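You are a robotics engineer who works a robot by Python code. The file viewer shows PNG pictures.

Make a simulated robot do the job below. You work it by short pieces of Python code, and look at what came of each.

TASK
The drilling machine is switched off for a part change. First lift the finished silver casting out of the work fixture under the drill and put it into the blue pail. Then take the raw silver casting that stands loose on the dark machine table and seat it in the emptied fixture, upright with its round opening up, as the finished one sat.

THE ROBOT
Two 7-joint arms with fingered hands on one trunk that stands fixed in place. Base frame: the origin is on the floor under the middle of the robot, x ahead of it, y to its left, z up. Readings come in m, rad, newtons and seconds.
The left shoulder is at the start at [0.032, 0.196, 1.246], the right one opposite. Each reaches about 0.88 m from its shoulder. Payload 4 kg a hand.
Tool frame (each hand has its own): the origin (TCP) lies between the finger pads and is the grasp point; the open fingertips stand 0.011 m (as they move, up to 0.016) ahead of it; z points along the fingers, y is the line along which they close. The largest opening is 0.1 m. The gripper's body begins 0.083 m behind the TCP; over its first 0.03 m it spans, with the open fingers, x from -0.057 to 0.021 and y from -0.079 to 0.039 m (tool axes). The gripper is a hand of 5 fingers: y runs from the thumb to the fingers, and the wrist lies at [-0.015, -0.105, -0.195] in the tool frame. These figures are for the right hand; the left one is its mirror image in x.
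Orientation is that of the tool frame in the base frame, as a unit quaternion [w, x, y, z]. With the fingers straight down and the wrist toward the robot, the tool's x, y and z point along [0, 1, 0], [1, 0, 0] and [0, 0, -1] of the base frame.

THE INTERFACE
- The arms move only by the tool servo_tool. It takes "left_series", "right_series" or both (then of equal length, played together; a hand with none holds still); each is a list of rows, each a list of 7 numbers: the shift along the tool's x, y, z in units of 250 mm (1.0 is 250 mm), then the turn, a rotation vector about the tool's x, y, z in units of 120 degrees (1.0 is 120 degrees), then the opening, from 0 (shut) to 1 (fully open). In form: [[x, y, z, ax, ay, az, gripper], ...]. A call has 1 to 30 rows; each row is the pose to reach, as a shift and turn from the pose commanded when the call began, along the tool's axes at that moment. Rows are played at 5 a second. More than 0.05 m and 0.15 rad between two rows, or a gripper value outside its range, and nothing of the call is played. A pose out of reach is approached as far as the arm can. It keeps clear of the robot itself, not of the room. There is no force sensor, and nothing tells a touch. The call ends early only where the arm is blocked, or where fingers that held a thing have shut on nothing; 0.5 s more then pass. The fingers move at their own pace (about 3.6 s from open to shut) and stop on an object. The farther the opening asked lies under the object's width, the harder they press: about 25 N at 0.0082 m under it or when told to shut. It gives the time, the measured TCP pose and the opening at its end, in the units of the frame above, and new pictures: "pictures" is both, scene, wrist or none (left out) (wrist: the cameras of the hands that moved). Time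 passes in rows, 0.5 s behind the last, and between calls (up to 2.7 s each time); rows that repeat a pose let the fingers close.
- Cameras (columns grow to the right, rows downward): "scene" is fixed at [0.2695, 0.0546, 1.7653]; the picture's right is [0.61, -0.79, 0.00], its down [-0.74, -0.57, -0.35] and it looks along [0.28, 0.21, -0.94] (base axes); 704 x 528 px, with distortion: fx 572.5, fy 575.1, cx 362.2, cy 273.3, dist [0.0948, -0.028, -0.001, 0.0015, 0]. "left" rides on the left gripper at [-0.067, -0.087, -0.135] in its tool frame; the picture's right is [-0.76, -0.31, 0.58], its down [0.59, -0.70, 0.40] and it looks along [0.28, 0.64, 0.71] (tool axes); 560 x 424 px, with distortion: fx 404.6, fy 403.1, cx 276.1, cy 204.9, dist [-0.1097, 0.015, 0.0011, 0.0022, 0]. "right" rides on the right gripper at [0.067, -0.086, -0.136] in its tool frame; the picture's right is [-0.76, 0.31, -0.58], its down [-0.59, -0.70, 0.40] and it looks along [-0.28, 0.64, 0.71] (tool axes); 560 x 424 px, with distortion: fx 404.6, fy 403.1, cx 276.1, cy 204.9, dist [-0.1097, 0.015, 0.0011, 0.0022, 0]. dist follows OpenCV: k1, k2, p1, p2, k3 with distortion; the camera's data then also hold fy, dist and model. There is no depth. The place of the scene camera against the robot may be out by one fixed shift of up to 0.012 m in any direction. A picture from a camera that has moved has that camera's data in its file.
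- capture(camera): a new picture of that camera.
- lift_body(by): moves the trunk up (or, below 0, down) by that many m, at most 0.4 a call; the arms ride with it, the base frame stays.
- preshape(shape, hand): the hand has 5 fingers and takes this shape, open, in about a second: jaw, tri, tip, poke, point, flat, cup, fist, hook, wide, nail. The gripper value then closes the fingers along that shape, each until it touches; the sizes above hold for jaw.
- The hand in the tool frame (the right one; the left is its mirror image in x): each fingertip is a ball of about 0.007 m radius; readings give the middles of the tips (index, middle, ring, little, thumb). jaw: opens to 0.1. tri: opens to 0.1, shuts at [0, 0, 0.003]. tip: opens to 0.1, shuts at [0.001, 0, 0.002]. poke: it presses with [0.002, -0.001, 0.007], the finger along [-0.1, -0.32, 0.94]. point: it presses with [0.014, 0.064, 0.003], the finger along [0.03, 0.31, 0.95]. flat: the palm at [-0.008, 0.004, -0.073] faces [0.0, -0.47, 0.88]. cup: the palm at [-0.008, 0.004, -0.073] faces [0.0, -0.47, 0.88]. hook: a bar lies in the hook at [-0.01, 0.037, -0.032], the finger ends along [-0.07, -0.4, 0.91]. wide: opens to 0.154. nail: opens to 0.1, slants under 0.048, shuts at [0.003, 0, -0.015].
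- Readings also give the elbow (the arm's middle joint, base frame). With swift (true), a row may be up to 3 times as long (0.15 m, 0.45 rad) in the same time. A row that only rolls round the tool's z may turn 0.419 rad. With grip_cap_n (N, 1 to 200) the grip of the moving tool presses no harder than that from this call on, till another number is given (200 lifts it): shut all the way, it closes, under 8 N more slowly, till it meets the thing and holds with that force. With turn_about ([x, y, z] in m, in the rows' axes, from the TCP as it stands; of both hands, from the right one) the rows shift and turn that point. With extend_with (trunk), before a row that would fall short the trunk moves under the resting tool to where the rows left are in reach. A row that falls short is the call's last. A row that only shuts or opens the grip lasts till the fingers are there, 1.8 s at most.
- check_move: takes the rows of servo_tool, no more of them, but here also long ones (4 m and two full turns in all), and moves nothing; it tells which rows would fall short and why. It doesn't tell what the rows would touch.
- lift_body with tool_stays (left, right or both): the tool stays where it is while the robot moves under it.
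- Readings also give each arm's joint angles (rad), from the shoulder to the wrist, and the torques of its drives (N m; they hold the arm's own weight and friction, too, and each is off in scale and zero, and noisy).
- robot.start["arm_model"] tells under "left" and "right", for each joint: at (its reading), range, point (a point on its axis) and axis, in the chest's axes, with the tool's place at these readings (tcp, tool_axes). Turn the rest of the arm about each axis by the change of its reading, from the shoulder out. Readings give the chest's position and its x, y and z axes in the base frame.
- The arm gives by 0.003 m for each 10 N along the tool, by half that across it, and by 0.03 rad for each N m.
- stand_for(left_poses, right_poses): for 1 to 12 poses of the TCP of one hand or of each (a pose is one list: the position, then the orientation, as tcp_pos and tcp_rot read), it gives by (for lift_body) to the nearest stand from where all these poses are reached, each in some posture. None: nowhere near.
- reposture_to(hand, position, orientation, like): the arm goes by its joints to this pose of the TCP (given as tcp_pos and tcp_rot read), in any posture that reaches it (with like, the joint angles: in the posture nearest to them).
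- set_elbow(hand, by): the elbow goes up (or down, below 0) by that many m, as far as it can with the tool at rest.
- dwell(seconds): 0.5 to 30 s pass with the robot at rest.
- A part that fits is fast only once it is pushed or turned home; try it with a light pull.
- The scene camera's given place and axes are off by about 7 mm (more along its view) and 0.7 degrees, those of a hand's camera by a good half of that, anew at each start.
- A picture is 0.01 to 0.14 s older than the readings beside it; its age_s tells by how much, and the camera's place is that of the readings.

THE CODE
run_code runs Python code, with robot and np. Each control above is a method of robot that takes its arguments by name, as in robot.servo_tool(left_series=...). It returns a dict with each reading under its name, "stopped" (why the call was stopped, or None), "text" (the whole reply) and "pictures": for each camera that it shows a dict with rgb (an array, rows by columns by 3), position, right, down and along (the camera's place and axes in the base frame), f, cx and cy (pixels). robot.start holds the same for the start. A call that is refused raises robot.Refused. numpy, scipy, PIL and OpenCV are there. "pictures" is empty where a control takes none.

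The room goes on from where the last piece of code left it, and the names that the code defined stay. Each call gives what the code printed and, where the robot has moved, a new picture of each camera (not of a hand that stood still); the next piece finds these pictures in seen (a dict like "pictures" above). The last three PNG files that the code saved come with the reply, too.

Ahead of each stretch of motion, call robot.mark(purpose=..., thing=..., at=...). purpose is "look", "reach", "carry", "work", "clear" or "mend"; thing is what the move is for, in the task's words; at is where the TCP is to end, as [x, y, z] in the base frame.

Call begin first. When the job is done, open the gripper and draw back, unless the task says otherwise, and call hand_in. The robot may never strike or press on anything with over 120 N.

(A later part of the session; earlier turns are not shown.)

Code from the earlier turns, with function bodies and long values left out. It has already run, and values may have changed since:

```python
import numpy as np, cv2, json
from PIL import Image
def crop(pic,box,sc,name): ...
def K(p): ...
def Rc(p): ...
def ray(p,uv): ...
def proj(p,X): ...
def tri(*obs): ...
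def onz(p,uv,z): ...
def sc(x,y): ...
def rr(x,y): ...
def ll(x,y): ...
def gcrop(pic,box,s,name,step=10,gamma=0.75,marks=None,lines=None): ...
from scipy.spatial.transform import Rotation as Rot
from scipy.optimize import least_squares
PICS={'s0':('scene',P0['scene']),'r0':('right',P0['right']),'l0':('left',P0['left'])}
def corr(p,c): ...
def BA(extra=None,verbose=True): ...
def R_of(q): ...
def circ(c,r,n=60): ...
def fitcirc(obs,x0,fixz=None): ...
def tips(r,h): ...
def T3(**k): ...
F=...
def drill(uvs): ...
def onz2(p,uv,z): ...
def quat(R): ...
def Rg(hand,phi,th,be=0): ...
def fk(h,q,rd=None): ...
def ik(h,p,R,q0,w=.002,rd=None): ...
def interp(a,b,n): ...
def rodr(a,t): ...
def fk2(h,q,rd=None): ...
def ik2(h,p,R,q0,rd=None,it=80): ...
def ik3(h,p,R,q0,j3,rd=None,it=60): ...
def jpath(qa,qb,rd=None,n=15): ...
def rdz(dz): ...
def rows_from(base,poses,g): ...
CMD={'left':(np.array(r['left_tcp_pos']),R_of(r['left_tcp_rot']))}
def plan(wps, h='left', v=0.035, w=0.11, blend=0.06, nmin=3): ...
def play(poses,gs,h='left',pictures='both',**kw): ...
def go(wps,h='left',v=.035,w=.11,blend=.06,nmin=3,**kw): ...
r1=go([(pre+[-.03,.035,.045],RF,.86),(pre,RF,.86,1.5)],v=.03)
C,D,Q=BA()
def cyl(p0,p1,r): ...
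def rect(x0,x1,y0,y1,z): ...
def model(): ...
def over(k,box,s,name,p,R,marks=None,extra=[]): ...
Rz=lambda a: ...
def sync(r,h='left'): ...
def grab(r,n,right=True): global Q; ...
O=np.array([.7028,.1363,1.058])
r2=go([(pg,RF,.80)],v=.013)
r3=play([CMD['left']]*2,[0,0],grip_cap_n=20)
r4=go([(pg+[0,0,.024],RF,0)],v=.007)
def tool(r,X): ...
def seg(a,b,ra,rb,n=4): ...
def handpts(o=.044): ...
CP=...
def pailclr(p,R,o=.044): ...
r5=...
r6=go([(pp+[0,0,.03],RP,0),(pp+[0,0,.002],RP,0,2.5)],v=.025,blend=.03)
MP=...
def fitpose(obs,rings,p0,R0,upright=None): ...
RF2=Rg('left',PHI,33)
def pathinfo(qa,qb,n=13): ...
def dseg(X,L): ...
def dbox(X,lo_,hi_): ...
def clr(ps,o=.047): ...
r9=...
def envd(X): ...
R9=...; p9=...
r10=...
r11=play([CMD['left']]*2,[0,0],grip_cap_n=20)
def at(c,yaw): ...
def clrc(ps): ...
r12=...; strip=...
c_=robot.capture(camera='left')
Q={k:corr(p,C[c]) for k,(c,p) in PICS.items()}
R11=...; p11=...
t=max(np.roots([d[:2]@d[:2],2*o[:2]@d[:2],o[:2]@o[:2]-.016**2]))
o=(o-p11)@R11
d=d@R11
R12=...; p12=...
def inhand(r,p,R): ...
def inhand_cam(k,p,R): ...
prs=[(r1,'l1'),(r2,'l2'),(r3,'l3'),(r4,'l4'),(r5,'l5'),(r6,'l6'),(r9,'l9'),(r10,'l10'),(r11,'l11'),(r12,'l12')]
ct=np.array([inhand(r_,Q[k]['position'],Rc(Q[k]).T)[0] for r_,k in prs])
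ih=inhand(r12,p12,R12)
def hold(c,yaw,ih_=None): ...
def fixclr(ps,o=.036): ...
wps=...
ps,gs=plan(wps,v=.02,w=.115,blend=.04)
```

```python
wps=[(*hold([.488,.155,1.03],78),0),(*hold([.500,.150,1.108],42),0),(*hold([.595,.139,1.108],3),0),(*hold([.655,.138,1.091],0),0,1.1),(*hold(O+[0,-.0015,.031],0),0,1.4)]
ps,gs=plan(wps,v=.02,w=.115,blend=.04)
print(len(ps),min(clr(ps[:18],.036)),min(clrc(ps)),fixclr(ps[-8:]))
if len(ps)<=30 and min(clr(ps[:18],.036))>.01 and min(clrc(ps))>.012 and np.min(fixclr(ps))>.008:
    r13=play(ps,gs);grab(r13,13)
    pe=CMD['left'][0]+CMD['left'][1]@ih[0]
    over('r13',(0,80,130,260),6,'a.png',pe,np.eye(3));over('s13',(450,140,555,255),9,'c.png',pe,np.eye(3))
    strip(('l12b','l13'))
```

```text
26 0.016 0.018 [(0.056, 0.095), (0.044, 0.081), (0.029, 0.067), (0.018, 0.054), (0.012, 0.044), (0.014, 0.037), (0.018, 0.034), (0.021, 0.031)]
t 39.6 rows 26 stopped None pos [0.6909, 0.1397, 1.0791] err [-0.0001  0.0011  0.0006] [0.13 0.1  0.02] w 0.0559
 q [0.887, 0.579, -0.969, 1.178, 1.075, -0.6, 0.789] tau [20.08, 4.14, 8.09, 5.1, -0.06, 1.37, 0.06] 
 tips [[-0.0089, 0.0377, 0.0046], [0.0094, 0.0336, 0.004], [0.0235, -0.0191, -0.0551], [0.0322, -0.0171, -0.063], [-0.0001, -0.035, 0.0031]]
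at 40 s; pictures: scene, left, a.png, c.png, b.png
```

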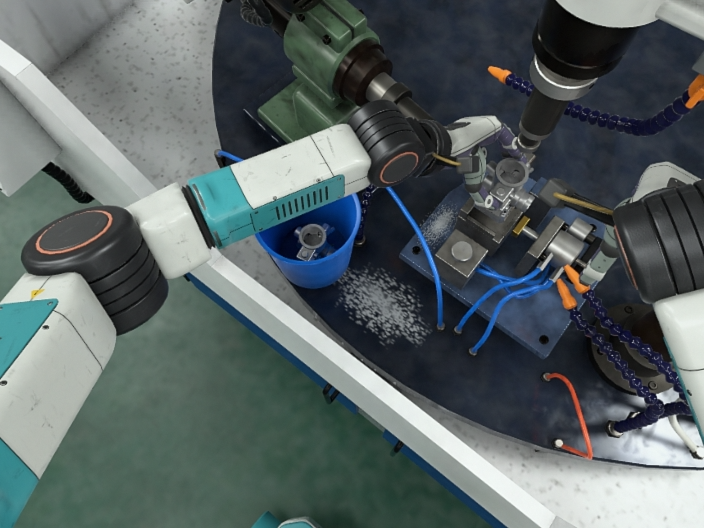

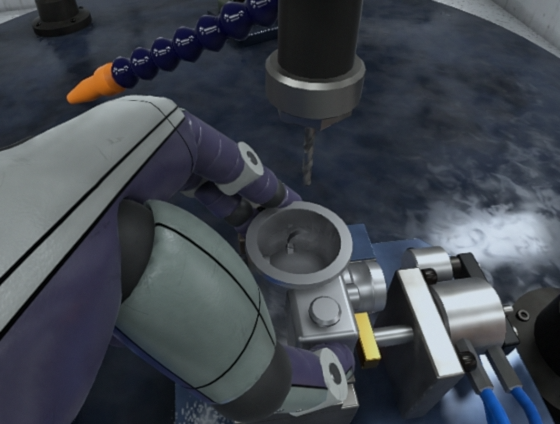

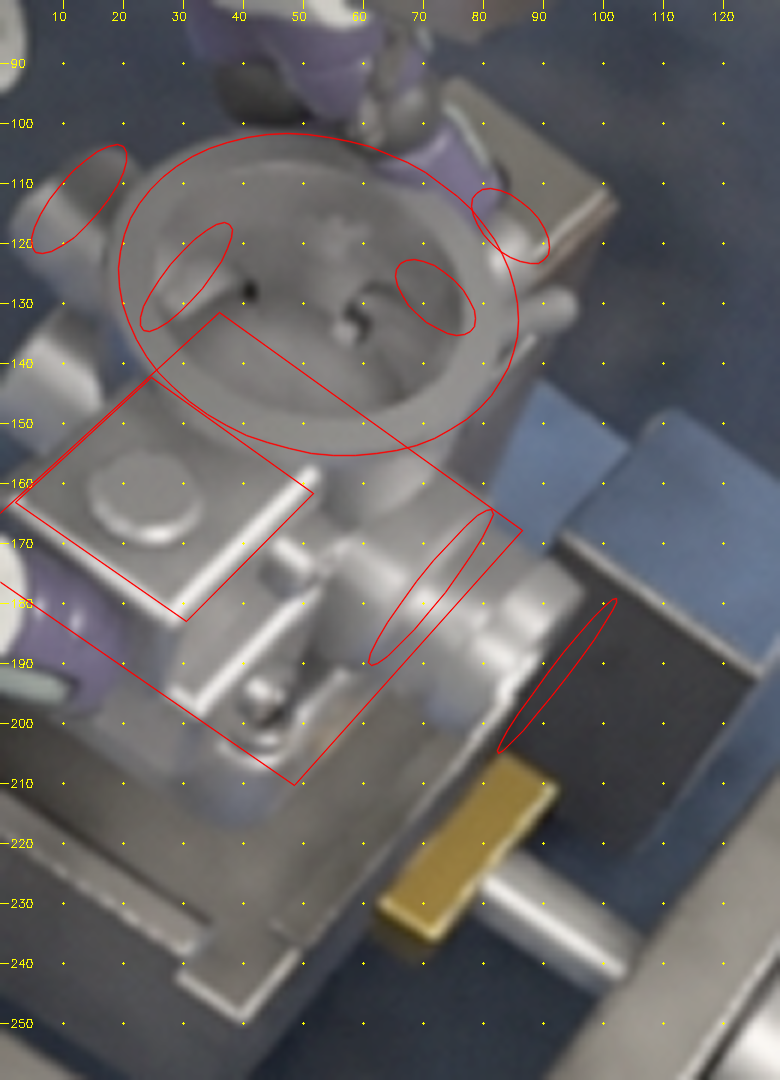

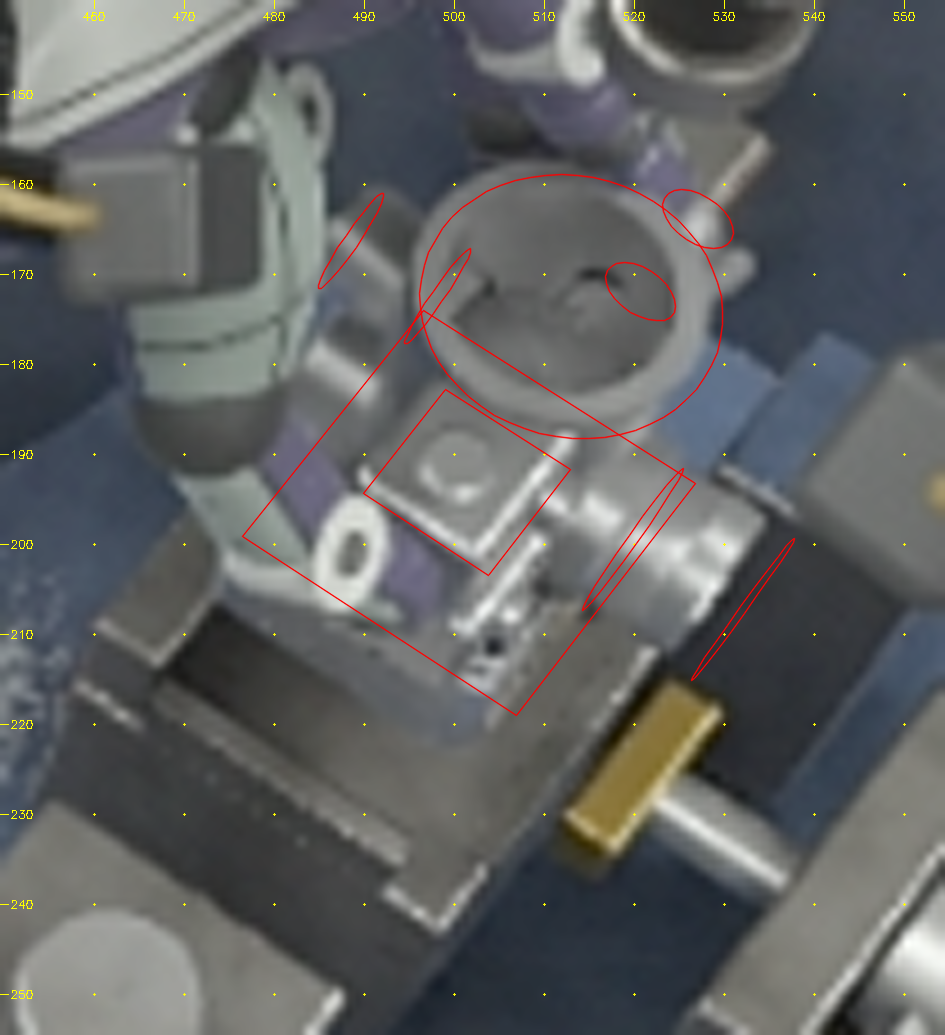

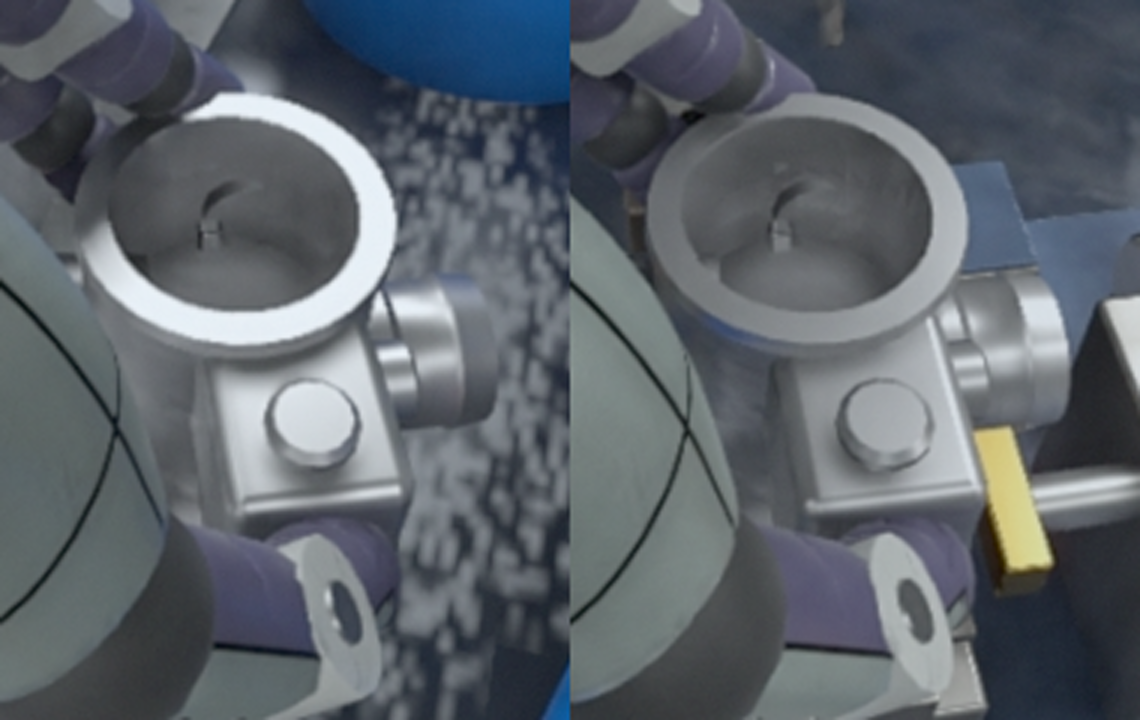

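```python
def track(ka,kb,uv,guess=None,h=7,sr=6,scale=1.,up=4):
    g=lambda k:cv2.cvtColor(PICS[k][1]['rgb'],cv2.COLOR_RGB2GRAY).astype(np.float32)
    guess=np.array(uv if guess is None else guess,float)
    def patch(im,c,hh,s):
        t=np.arange(-hh*up,hh*up+1)/up*s;X,Y=np.meshgrid(c[0]+t,c[1]+t);return cv2.remap(im,X.astype(np.float32),Y.astype(np.float32),cv2.INTER_CUBIC,borderMode=cv2.BORDER_REPLICATE)
    m=cv2.matchTemplate(patch(g(kb),guess,h+sr,1),patch(g(ka),uv,h,1/scale),cv2.TM_CCOEFF_NORMED);_,v,_,l=cv2.minMaxLoc(m)
    return guess+np.array(l)/up-sr,v
def rereg(k,obs):
    base=corr(PICS[k][1],C[PICS[k][0]])
    f=lambda c:np.concatenate([(proj(corr(base,c),X)[0]-uv)/.4 for X,uv in obs]+[c[:3]/.0012,c[3:]/.003])
    o=least_squares(f,np.zeros(6),x_scale=.001,loss='soft_l1');Q[k]=corr(base,o.x);print(k,'rereg',o.x.round(4),np.abs(o.fun[:-6]).max().round(2)*.4)
def reregR(k):
    obs=[]
    for n in ('pl_a','pl_c','pl_d','nestc','blk1','h2','noz1','colbolt','brass','blue2','gr'):
        uv=proj(Q['r0'],D[n])[0];u,v=track('r0',k,uv)
        if v>.8: obs.append((D[n],u))
    rereg(k,obs)
reregR('r13')
FE={'r':[('blkTR',(24.7,203.8),(29,182.8)),('boss',(20.6,185),(23.7,161.7)),('step',(29.8,216.3),(31.8,197.8)),('screw',(43.5,193),(47,172)),('flscrewR',(41,214),(43.5,196)),('bigend',(86,202),(91,185)),('dot',(37,151),(41.2,128))],
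's':[('blkTR',(497,212.3),(502.5,201.5)),('boss',(494.9,202.9),(500,191.3)),('step',(497,220.3),(501,209.8)),('flscrewR',(501,220.5),(505,210)),('bigend',(526,213),(531,201.5)),('dot',(498.8,183.7),(503.8,171.5))]}
X3={n:T3(s0=a,r0=dict((x[0],x[1]) for x in FE['r'])[n])[0] for n,a,_ in FE['s']};X3['screw']=T3(**F['screw'])[0]
def castpose(num,guesses=None,pg_=None,sc_=(1.06,1.03)):
    obs=[]
    for c,s_ in zip('rs',sc_):
        for n,a,b in FE[c]:
            o,d=ray(Q[c+'0'],a);MP[c+n]=o+d*((X3[n]-o)@d)-O
            if pg_ is not None: b=proj(Q[c+str(num)],pg_+MP[c+n])[0]
            u,v=track(c+'0',c+str(num),a,b,h=7 if c=='r' else 4,sr=3 if pg_ is None else 4,scale=s_);print(c,n,np.round(b,1),u.round(1),round(v,2))
            if v>.7: obs.append((c+str(num),c+n,u))
    return obs
obs=castpose(13)
p13,R13=fitpose(obs,[],pe,np.eye(3))
print('ring',(p13-O).round(4),'base',(p13+R13@[0,0,-.091]-O).round(4))
gcrop(Q['l13'],(330,210,540,420),5,'a.png',marks=proj(Q['l13'],[D[k] for k in ('pl_a','pl_b','pl_c','pl_d','nestc','brass','blue2')]))
for k,v in {'backL':dict(s5=(492,184.5),r5=(34,152.5)),'backR':dict(s5=(520.3,202),r5=(79.3,183.5)),'backR in':dict(s5=(517,205.3),r5=(74,188.5)),'backRfoot':dict(s5=(515,208),r5=(71.5,192.5)),'railL back in':dict(s5=(491.7,182.7),r5=(33,149)),'frontRo':dict(s5=(494,235.8),r5=(31.3,239)),'frontRi':dict(s5=(495.5,233),r5=(35,234)),'cornerBR':dict(s5=(523.5,209.7),r5=(86,195.7))}.items(): print(k,T3(**v))
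```

```text
r13 rereg [-0.     -0.0024 -0.0004 -0.     -0.0011  0.0008] 0.43200000000000005
r blkTR [ 29.  182.8] [ 28.2 182.6] 0.96
r boss [ 23.7 161.7] [ 24.  162.2] 0.93
r step [ 31.8 197.8] [ 32.6 197.8] 0.96
r screw [ 47 172] [ 48.2 172. ] 0.93
r flscrewR [ 43.5 196. ] [ 44. 196.] 0.91
r bigend [ 91 185] [ 92.2 184.5] 0.98
r dot [ 41.2 128. ] [ 41.2 128.2] 0.96
s blkTR [502.5 201.5] [501.8 200.8] 0.95
s boss [500.  191.3] [500.2 191. ] 0.91
s step [501.  209.8] [501.  209.6] 0.92
s flscrewR [505 210] [505.2 209.8] 0.9
s bigend [531.  201.5] [531.2 202. ] 0.98
s dot [503.8 171.5] [503.6 171. ] 0.86
pose [0.7039 0.1374 1.0891] xyz deg [ 1.1 -0.2 -0.1] rms 0.22
ring [0.0011 0.0011 0.0311] base [ 0.0015  0.0029 -0.0599]
backL (array([0.7357, 0.1618, 0.9813]), array([ 0.0329,  0.0255, -0.0767]), 0.0007)
backR (array([0.735 , 0.1107, 0.9844]), array([ 0.0322, -0.0256, -0.0736]), 0.0007)
backR in (array([0.7285, 0.1117, 0.9823]), array([ 0.0257, -0.0246, -0.0757]), 0.0008)
backRfoot (array([0.7274, 0.1121, 0.9744]), array([ 0.0246, -0.0242, -0.0836]), 0.0008)
railL back in (array([0.7354, 0.1634, 0.986 ]), array([ 0.0326,  0.0271, -0.072 ]), 0.0004)
frontRo (array([0.6642, 0.1107, 0.9843]), array([-0.0386, -0.0256, -0.0737]), 0.001)
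frontRi (array([0.6707, 0.1116, 0.9815]), array([-0.0321, -0.0247, -0.0765]), 0.0011)
cornerBR (array([0.7377, 0.1007, 0.9662]), array([ 0.0349, -0.0356, -0.0918]), 0.001)
at 40 s; pictures: a.png
```

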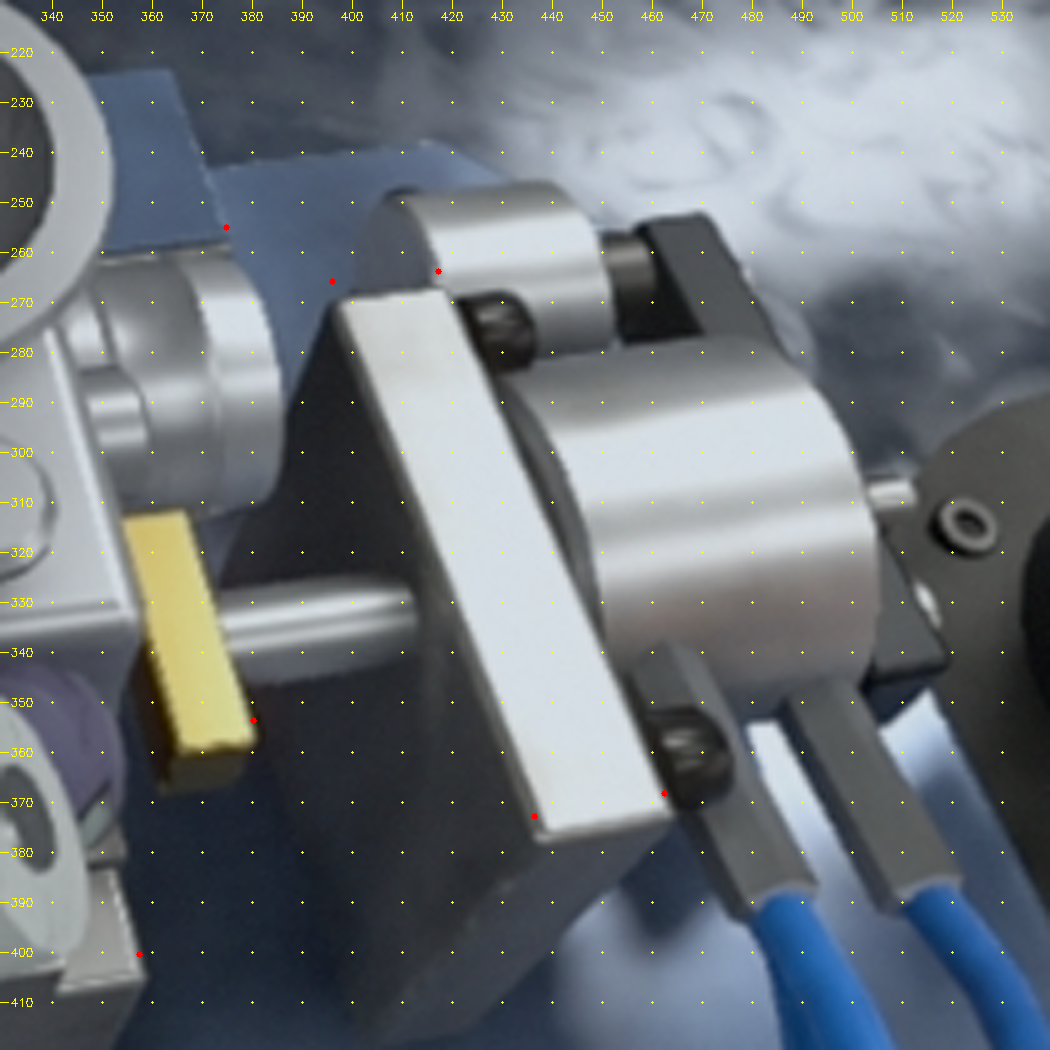

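```python
rereg('l13',[(D['pl_a'],(396.3,269.5)),(D['pl_b'],(418.3,267.3)),(D['pl_c'],(463.5,372.5)),(D['pl_d'],(437,377.5)),(D['nestc'],(358.5,405)),(D['brass'],(381,358)),(D['blue2'],(375.5,258.5)),(D['colbolt'],(522.5,314.5))])
obsl=[('l13','boss',(324.6,308.8)),('l13','blkTL',(299,339.8)),('l13','blkTR',(354.5,332.3)),('l13','nub',(290.2,247.3)),('l13','big',(379.2,286))]
p13,R13=fitpose(obs+obsl,[('l13',[(245.2,241),(297,200.6),(352.3,244),(300,284.8)],.0223)],pe,np.eye(3))
print('ring',(p13-O).round(4),'base',(p13+R13@[0,0,-.091]-O).round(4))
ih=(CMD['left'][1].T@(p13-CMD['left'][0]),CMD['left'][1].T@R13)
if np.abs((p13+R13@[0,0,-.091]-O)[:2]-[.0015,.0029]).max()<.002:
    r14=go([(*hold(O+[0,-.001,.024],0),0,1.3),(*hold(O+[0,-.0005,.001],0),0)],v=.005,blend=.03);grab(r14,14)
    reregR('r14');p14,R14=fitpose(castpose(14,pg_=O+[0,0,.001],sc_=(1,1)),[],O,np.eye(3))
    print('ring',(p14-O).round(4),'base',(p14+R14@[0,0,-.091]-O).round(4))
    def pair(ks,box,s,name):
        im=np.concatenate([PICS[k][1]['rgb'][box[1]:box[3],box[0]:box[2]] for k in ks],1);im=(255*(im/255.)**.7).astype(np.uint8);Image.fromarray(cv2.resize(im,None,fx=s,fy=s,interpolation=cv2.INTER_CUBIC)).save(name)
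    pair(('r0','r14'),(0,100,110,265),6,'a.png');pair(('s0','s14'),(455,155,540,250),8,'c.png');strip(('l13','l14'))
```

```text
l13 rereg [-0.0006 -0.0019  0.0008 -0.002  -0.001  -0.0001] 0.396
pose [0.703  0.1373 1.0904] xyz deg [ 0.5 -0.2 -0. ] rms 0.48
ring [0.0002 0.001  0.0324] base [ 0.0005  0.0018 -0.0586]
t 41.9 rows 9 stopped None pos [0.6899, 0.1364, 1.0475] err [-0.0008 -0.0006  0.0003] [-0.02 -0.18  0.08] w 0.0559
 q [0.867, 0.545, -1.0, 1.093, 1.133, -0.522, 0.721] tau [19.22, 3.87, 6.95, 4.55, -0.06, 1.08, 0.02] 
 tips [[-0.0089, 0.0377, 0.0046], [0.0094, 0.0336, 0.004], [0.0235, -0.0191, -0.0551], [0.0322, -0.0171, -0.063], [0.0011, -0.0355, 0.0031]]
r14 rereg [-0.     -0.0021 -0.0005 -0.0003 -0.0013  0.0003] 0.248
r blkTR [ 24.4 202.6] [ 26.2 204.8] 0.95
r boss [ 20.3 183.7] [ 22.1 185.9] 0.9
r step [ 29.6 215.2] [ 31.1 217.2] 0.99
r screw [ 43.3 191.7] [ 45.1 194. ] 0.97
r flscrewR [ 40.9 212.9] [ 42.1 214.9] 0.96
r bigend [ 86. 201.] [ 87.5 203.2] 0.99
r dot [ 36.9 149.7] [ 39.1 152.2] 0.93
s blkTR [497.2 212. ] [497.9 213.2] 0.94
s boss [495.1 202.6] [496.1 203.8] 0.87
s step [497.2 220. ] [497.7 221.2] 0.91
s flscrewR [501.2 220.2] [501.9 221.2] 0.92
s bigend [526.2 212.7] [526.9 213.9] 0.98
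s dot [499.  183.4] [500.7 183.6] 0.83
pose [0.7025 0.1339 1.0585] xyz deg [ 0.4 -0.2 -0.8] rms 0.23
ring [-0.0003 -0.0024  0.0005] base [-0.     -0.0018 -0.0905]
at 42 s; pictures: scene, left, a.png, c.png, b.png
```

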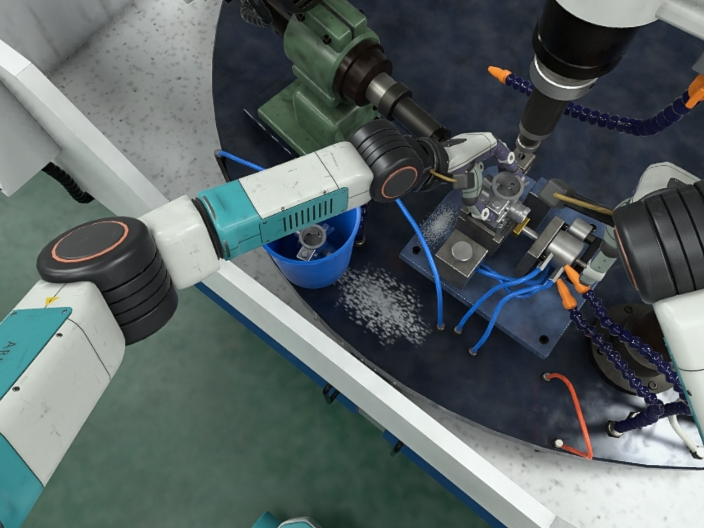

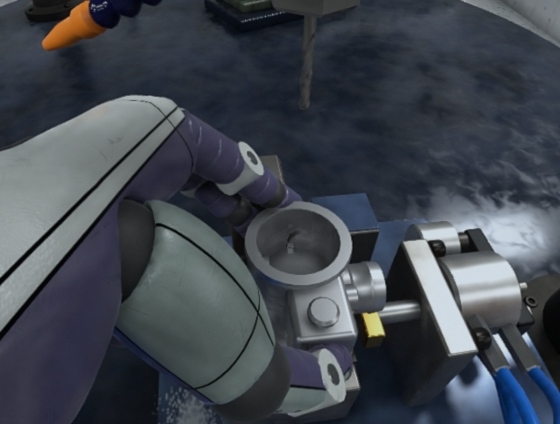

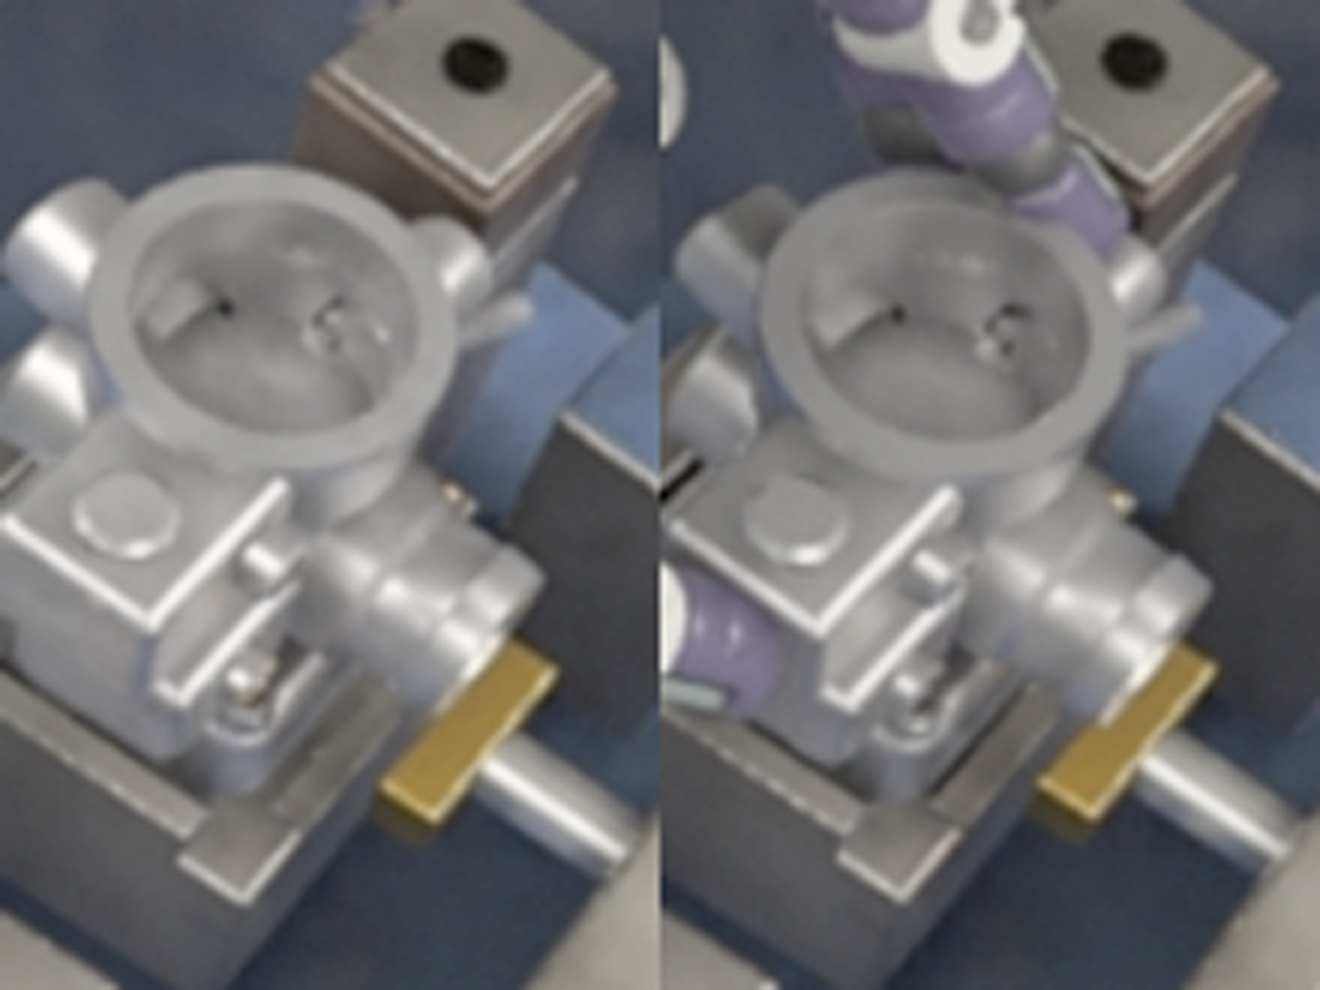

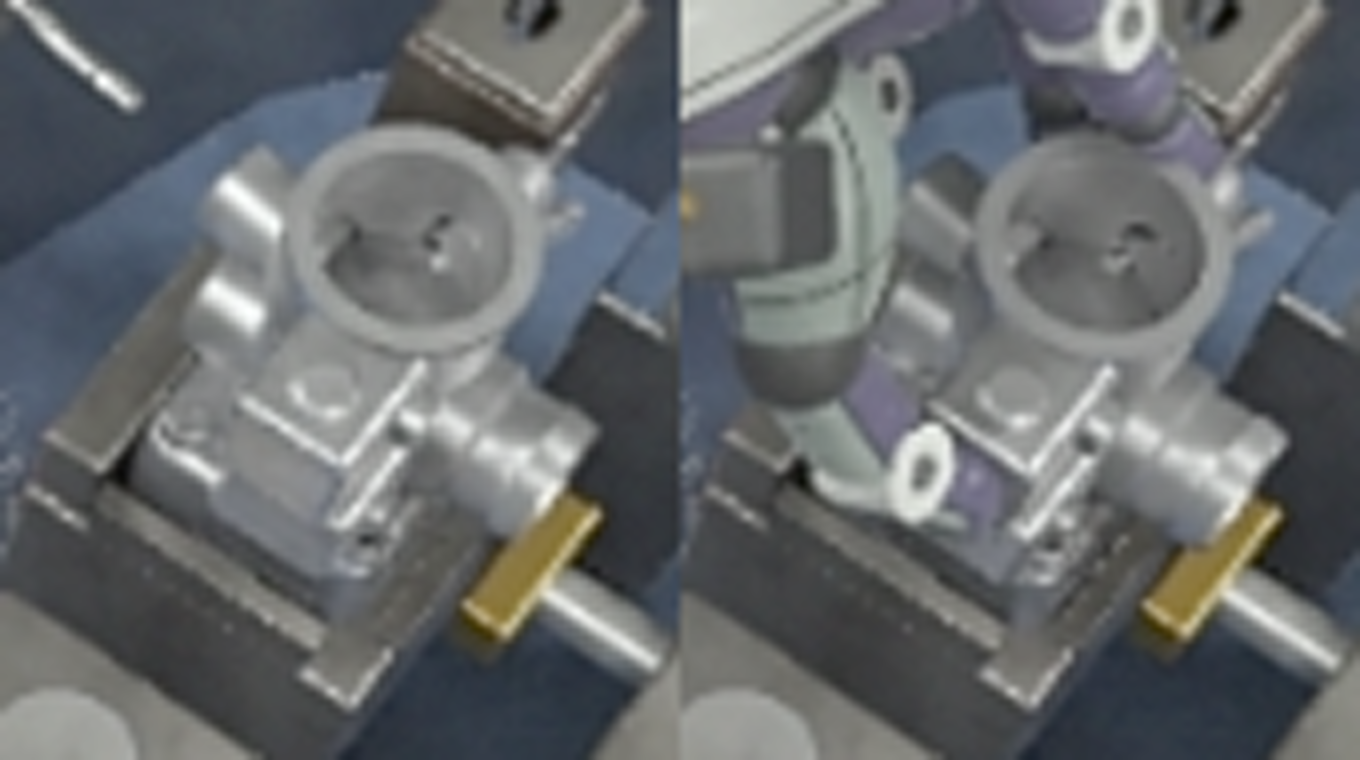

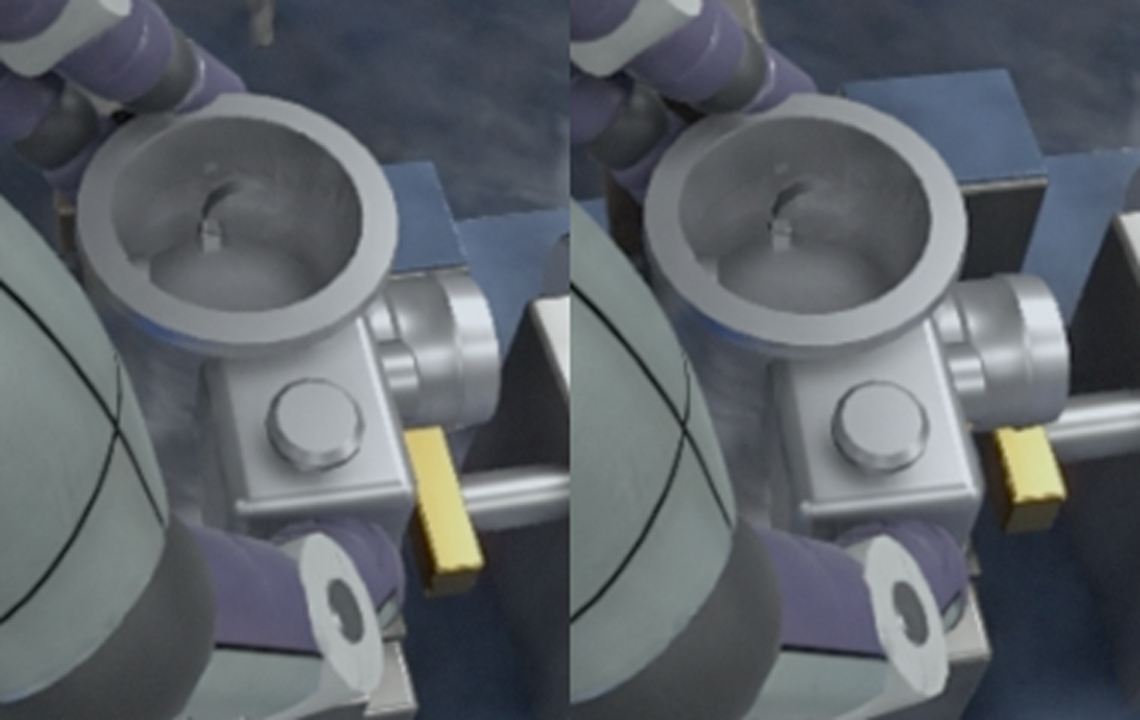

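```python
p,R=CMD['left'];p2_=p+[0.0002,.0019,-.0005]
r15=play([((p+p2_)/2,R),(p2_,R)],[0,0],pictures='none')
robot.mark(purpose="clear",thing="raw silver casting",at=[.58,.24,1.16])
r15=play([(p2_,R)],[.77]);grab(r15,15)
reregR('r15');p15,R15=fitpose(castpose(15,pg_=O,sc_=(1,1)),[],O,np.eye(3))
print('ring',(p15-O).round(4),'base',(p15+R15@[0,0,-.091]-O).round(4));print((tips(r15,'left')-O).round(4))
pair(('r0','r15'),(0,100,110,265),6,'a.png')
```

```text
t 42.6 rows 2 stopped None pos [0.6901, 0.1372, 1.0467] err [-0.0008 -0.0017  0.    ] [-0.02 -0.18  0.08] w 0.0559
 q [0.867, 0.546, -0.998, 1.087, 1.143, -0.52, 0.71] tau [18.13, 4.76, 6.59, 3.84, -0.2, 0.69, -0.05] 
 tips [[-0.01, 0.0389, 0.0042], [0.0094, 0.0336, 0.004], [0.0235, -0.0191, -0.0551], [0.0322, -0.0171, -0.063], [0.0011, -0.0355, 0.0031]]
t 44.3 rows 1 stopped None pos [0.6893, 0.1376, 1.0469] err [-0.0016 -0.0013  0.0002] [-0.06 -0.    0.11] w 0.0794
 q [0.867, 0.546, -0.998, 1.087, 1.141, -0.522, 0.71] tau [19.69, 3.49, 6.85, 4.48, -0.05, 0.92, -0.03] 
 tips [[-0.0089, 0.0463, 0.003], [0.0099, 0.046, 0.0025], [0.0229, -0.0178, -0.0425], [0.0335, -0.0165, -0.0513], [0.0009, -0.0469, 0.0029]]
r15 rereg [-0.0001 -0.0021 -0.0007 -0.0006 -0.0014  0.0004] 0.236
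r blkTR [ 24.6 203.1] [ 24.9 203.4] 0.98
r boss [ 20.5 184.3] [ 21.  184.6] 0.88
r step [ 29.7 215.7] [ 30.  215.9] 0.99
r screw [ 43.4 192.4] [ 43.9 192.9] 0.96
r flscrewR [ 41.  213.4] [ 41.2 213.9] 0.97
r bigend [ 86.  201.5] [ 86.5 202.2] 1.0
r dot [ 37.  150.4] [ 38.  151.2] 0.95
s blkTR [497.  212.3] [497.  212.6] 0.94
s boss [494.9 202.9] [495.1 203.2] 0.84
s step [497.  220.3] [497.  220.6] 0.92
s flscrewR [501.  220.5] [501.  220.8] 0.92
s bigend [526. 213.] [526.2 213.3] 0.99
s dot [498.8 183.7] [499.8 183.5] 0.88
pose [0.703  0.1355 1.0577] xyz deg [ 0.2 -0.1 -0.7] rms 0.16
ring [ 0.0002 -0.0008 -0.0003] base [ 0.0004 -0.0005 -0.0913]
[[ 0.0336  0.0006 -0.0071]
 [ 0.0309  0.0153 -0.0184]
 [-0.039   0.042   0.0074]
 [-0.0401  0.0558  0.0077]
 [-0.0595 -0.0078 -0.0147]]
at 44 s; pictures: scene, left, a.png
```

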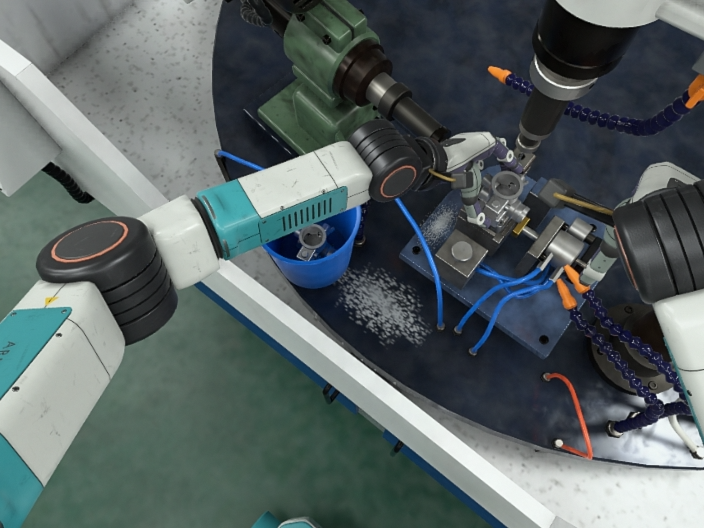

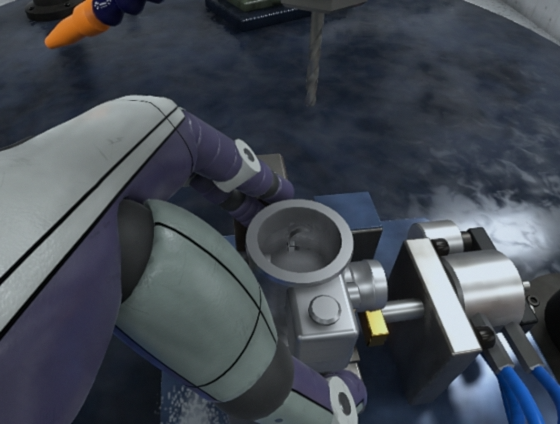

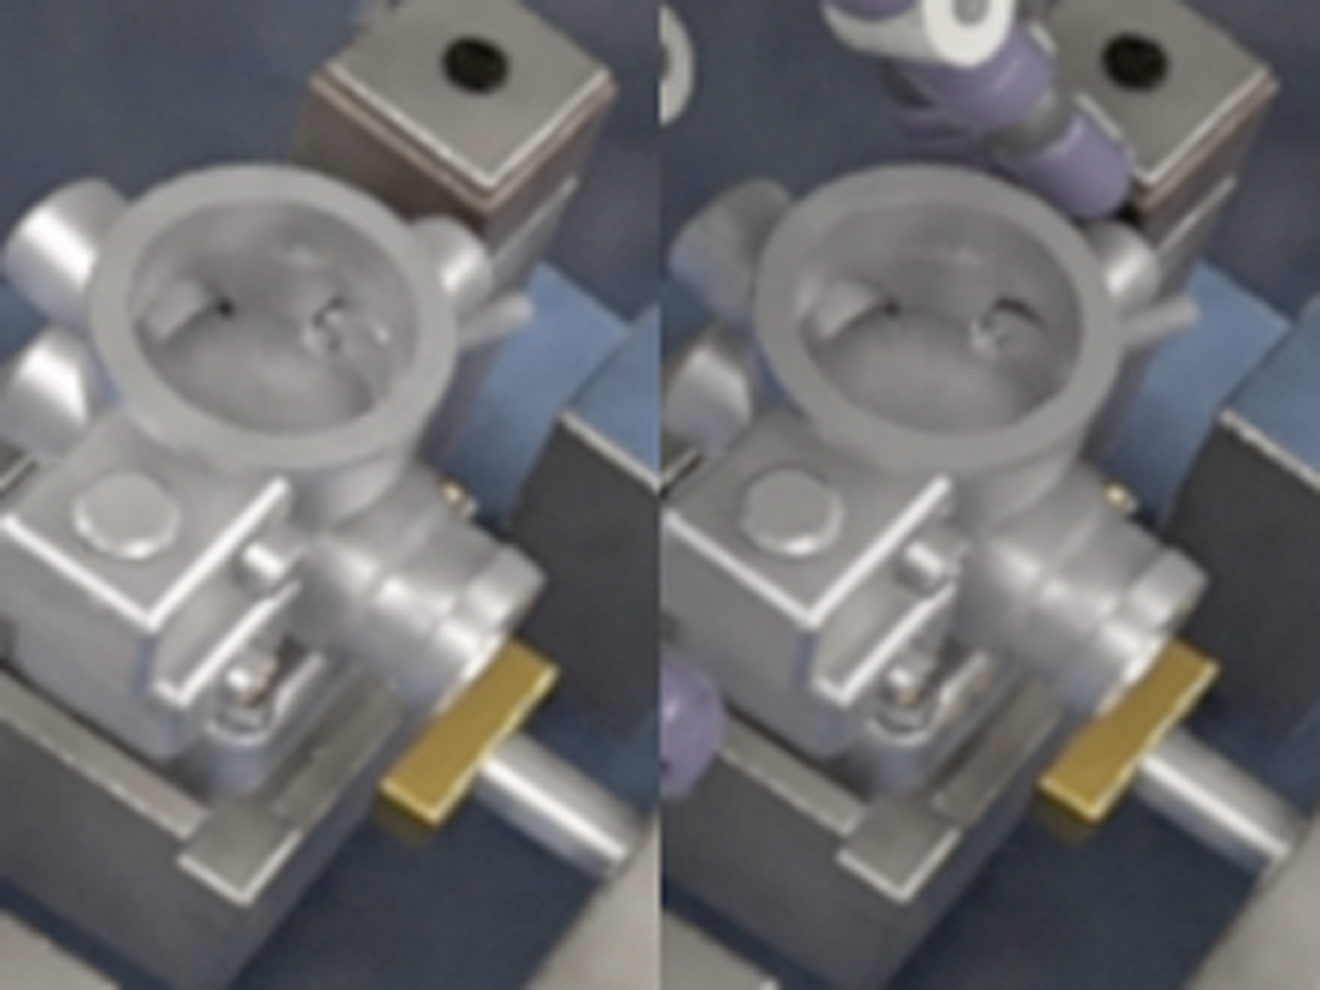

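```python
p,R=CMD['left'];pend=np.array([.54,.24,1.19])
robot.mark(purpose="clear",thing="raw silver casting",at=pend.tolist())
ps,gs=plan([(p-.03*R[:,2]+[.002,0,.002],R,.77,2.2),(p-.08*R[:,2]+[0,0,.008],R,.85,1.3),(pend,R,1.)],v=.03,blend=.04)
print(fixclr(ps,.048))
if np.min(fixclr(ps,.048))>.002:
    r16=play(ps,gs);grab(r16,16)
    reregR('r16');p16,R16=fitpose(castpose(16,pg_=O,sc_=(1,1)),[],O,np.eye(3));print('ring',(p16-O).round(4))
    pair(('s0','s16'),(230,140,560,360),2.5,'a.png')
```

```text
[(0.034, 0.004), (0.037, 0.007), (0.041, 0.016), (0.043, 0.028), (0.043, 0.041), (0.047, 0.055), (0.044, 0.074), (0.051, 0.088), (0.067, 0.104), (0.085, 0.123), (0.105, 0.145), (0.119, 0.161), (0.126, 0.169)]
t 47.5 rows 13 stopped None pos [0.538, 0.2409, 1.1886] err [-0.002   0.0009 -0.0014] [-0.38  0.22 -0.16] w 0.1003
 q [0.719, 1.204, -0.852, 1.904, 1.182, -0.661, 1.042] tau [13.07, 8.59, 8.64, 2.19, -0.13, 0.89, -0.06] 
 tips [[-0.0094, 0.0545, -0.0005], [0.01, 0.0572, 0.0039], [0.0241, -0.0175, -0.0408], [0.0326, -0.0165, -0.049], [0.0007, -0.0578, 0.0027]]
r16 rereg [ 0.     -0.0019 -0.0007 -0.0006 -0.0014  0.0002] 0.284
r blkTR [ 24.7 203. ] [ 24.9 203.3] 0.99
r boss [ 20.6 184.2] [ 21.1 184.5] 0.95
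r step [ 29.8 215.6] [ 30.  216.1] 0.99
r screw [ 43.5 192.2] [ 44.  192.7] 0.97
r flscrewR [ 41.  213.3] [ 41.3 213.8] 0.96
r bigend [ 86.  201.4] [ 86.5 202.1] 1.0
r dot [ 37.  150.3] [ 38.  151.3] 0.96
s blkTR [497.  212.3] [497.  212.6] 0.95
s boss [494.9 202.9] [494.9 202.9] 0.97
s step [497.  220.3] [497.  220.6] 0.93
s flscrewR [501.  220.5] [501.  220.8] 0.92
s bigend [526. 213.] [526.2 213.3] 0.99
s dot [498.8 183.7] [499.5 183.5] 0.91
pose [0.7032 0.1357 1.0571] xyz deg [ 0.  -0.  -0.7] rms 0.17
ring [ 0.0004 -0.0006 -0.0009]
at 47 s; pictures: scene, left, a.png
```

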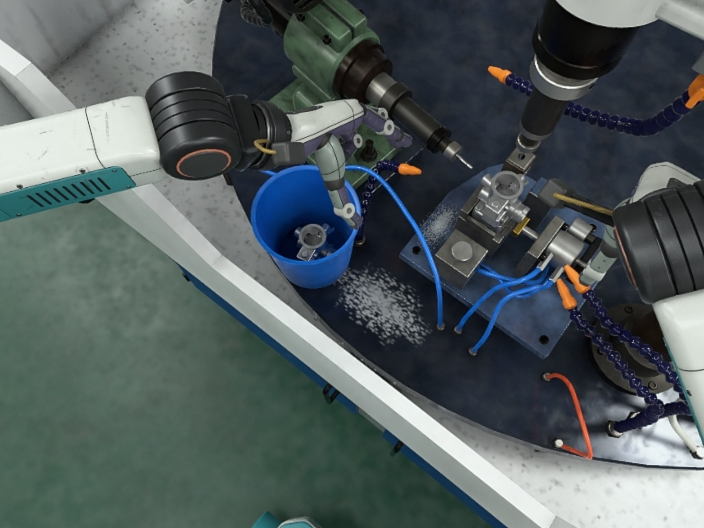

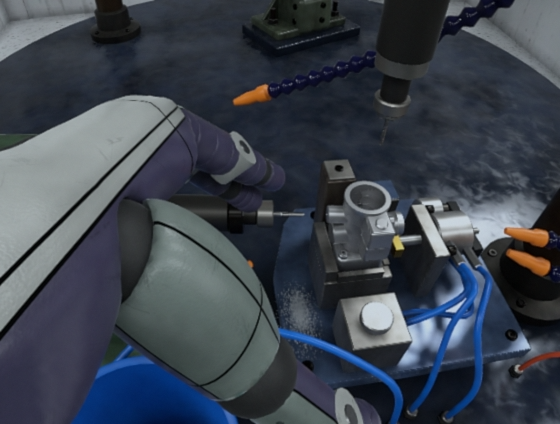

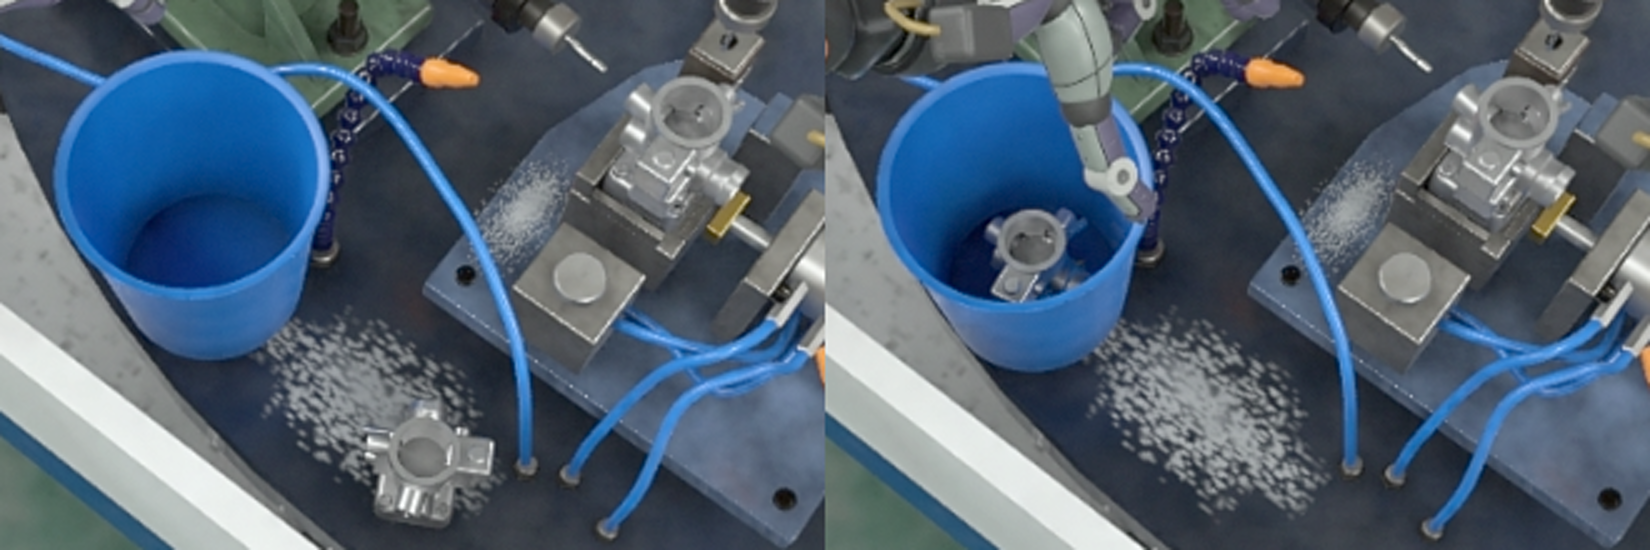

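Request:
hand_in()

```text
Handed in.
```

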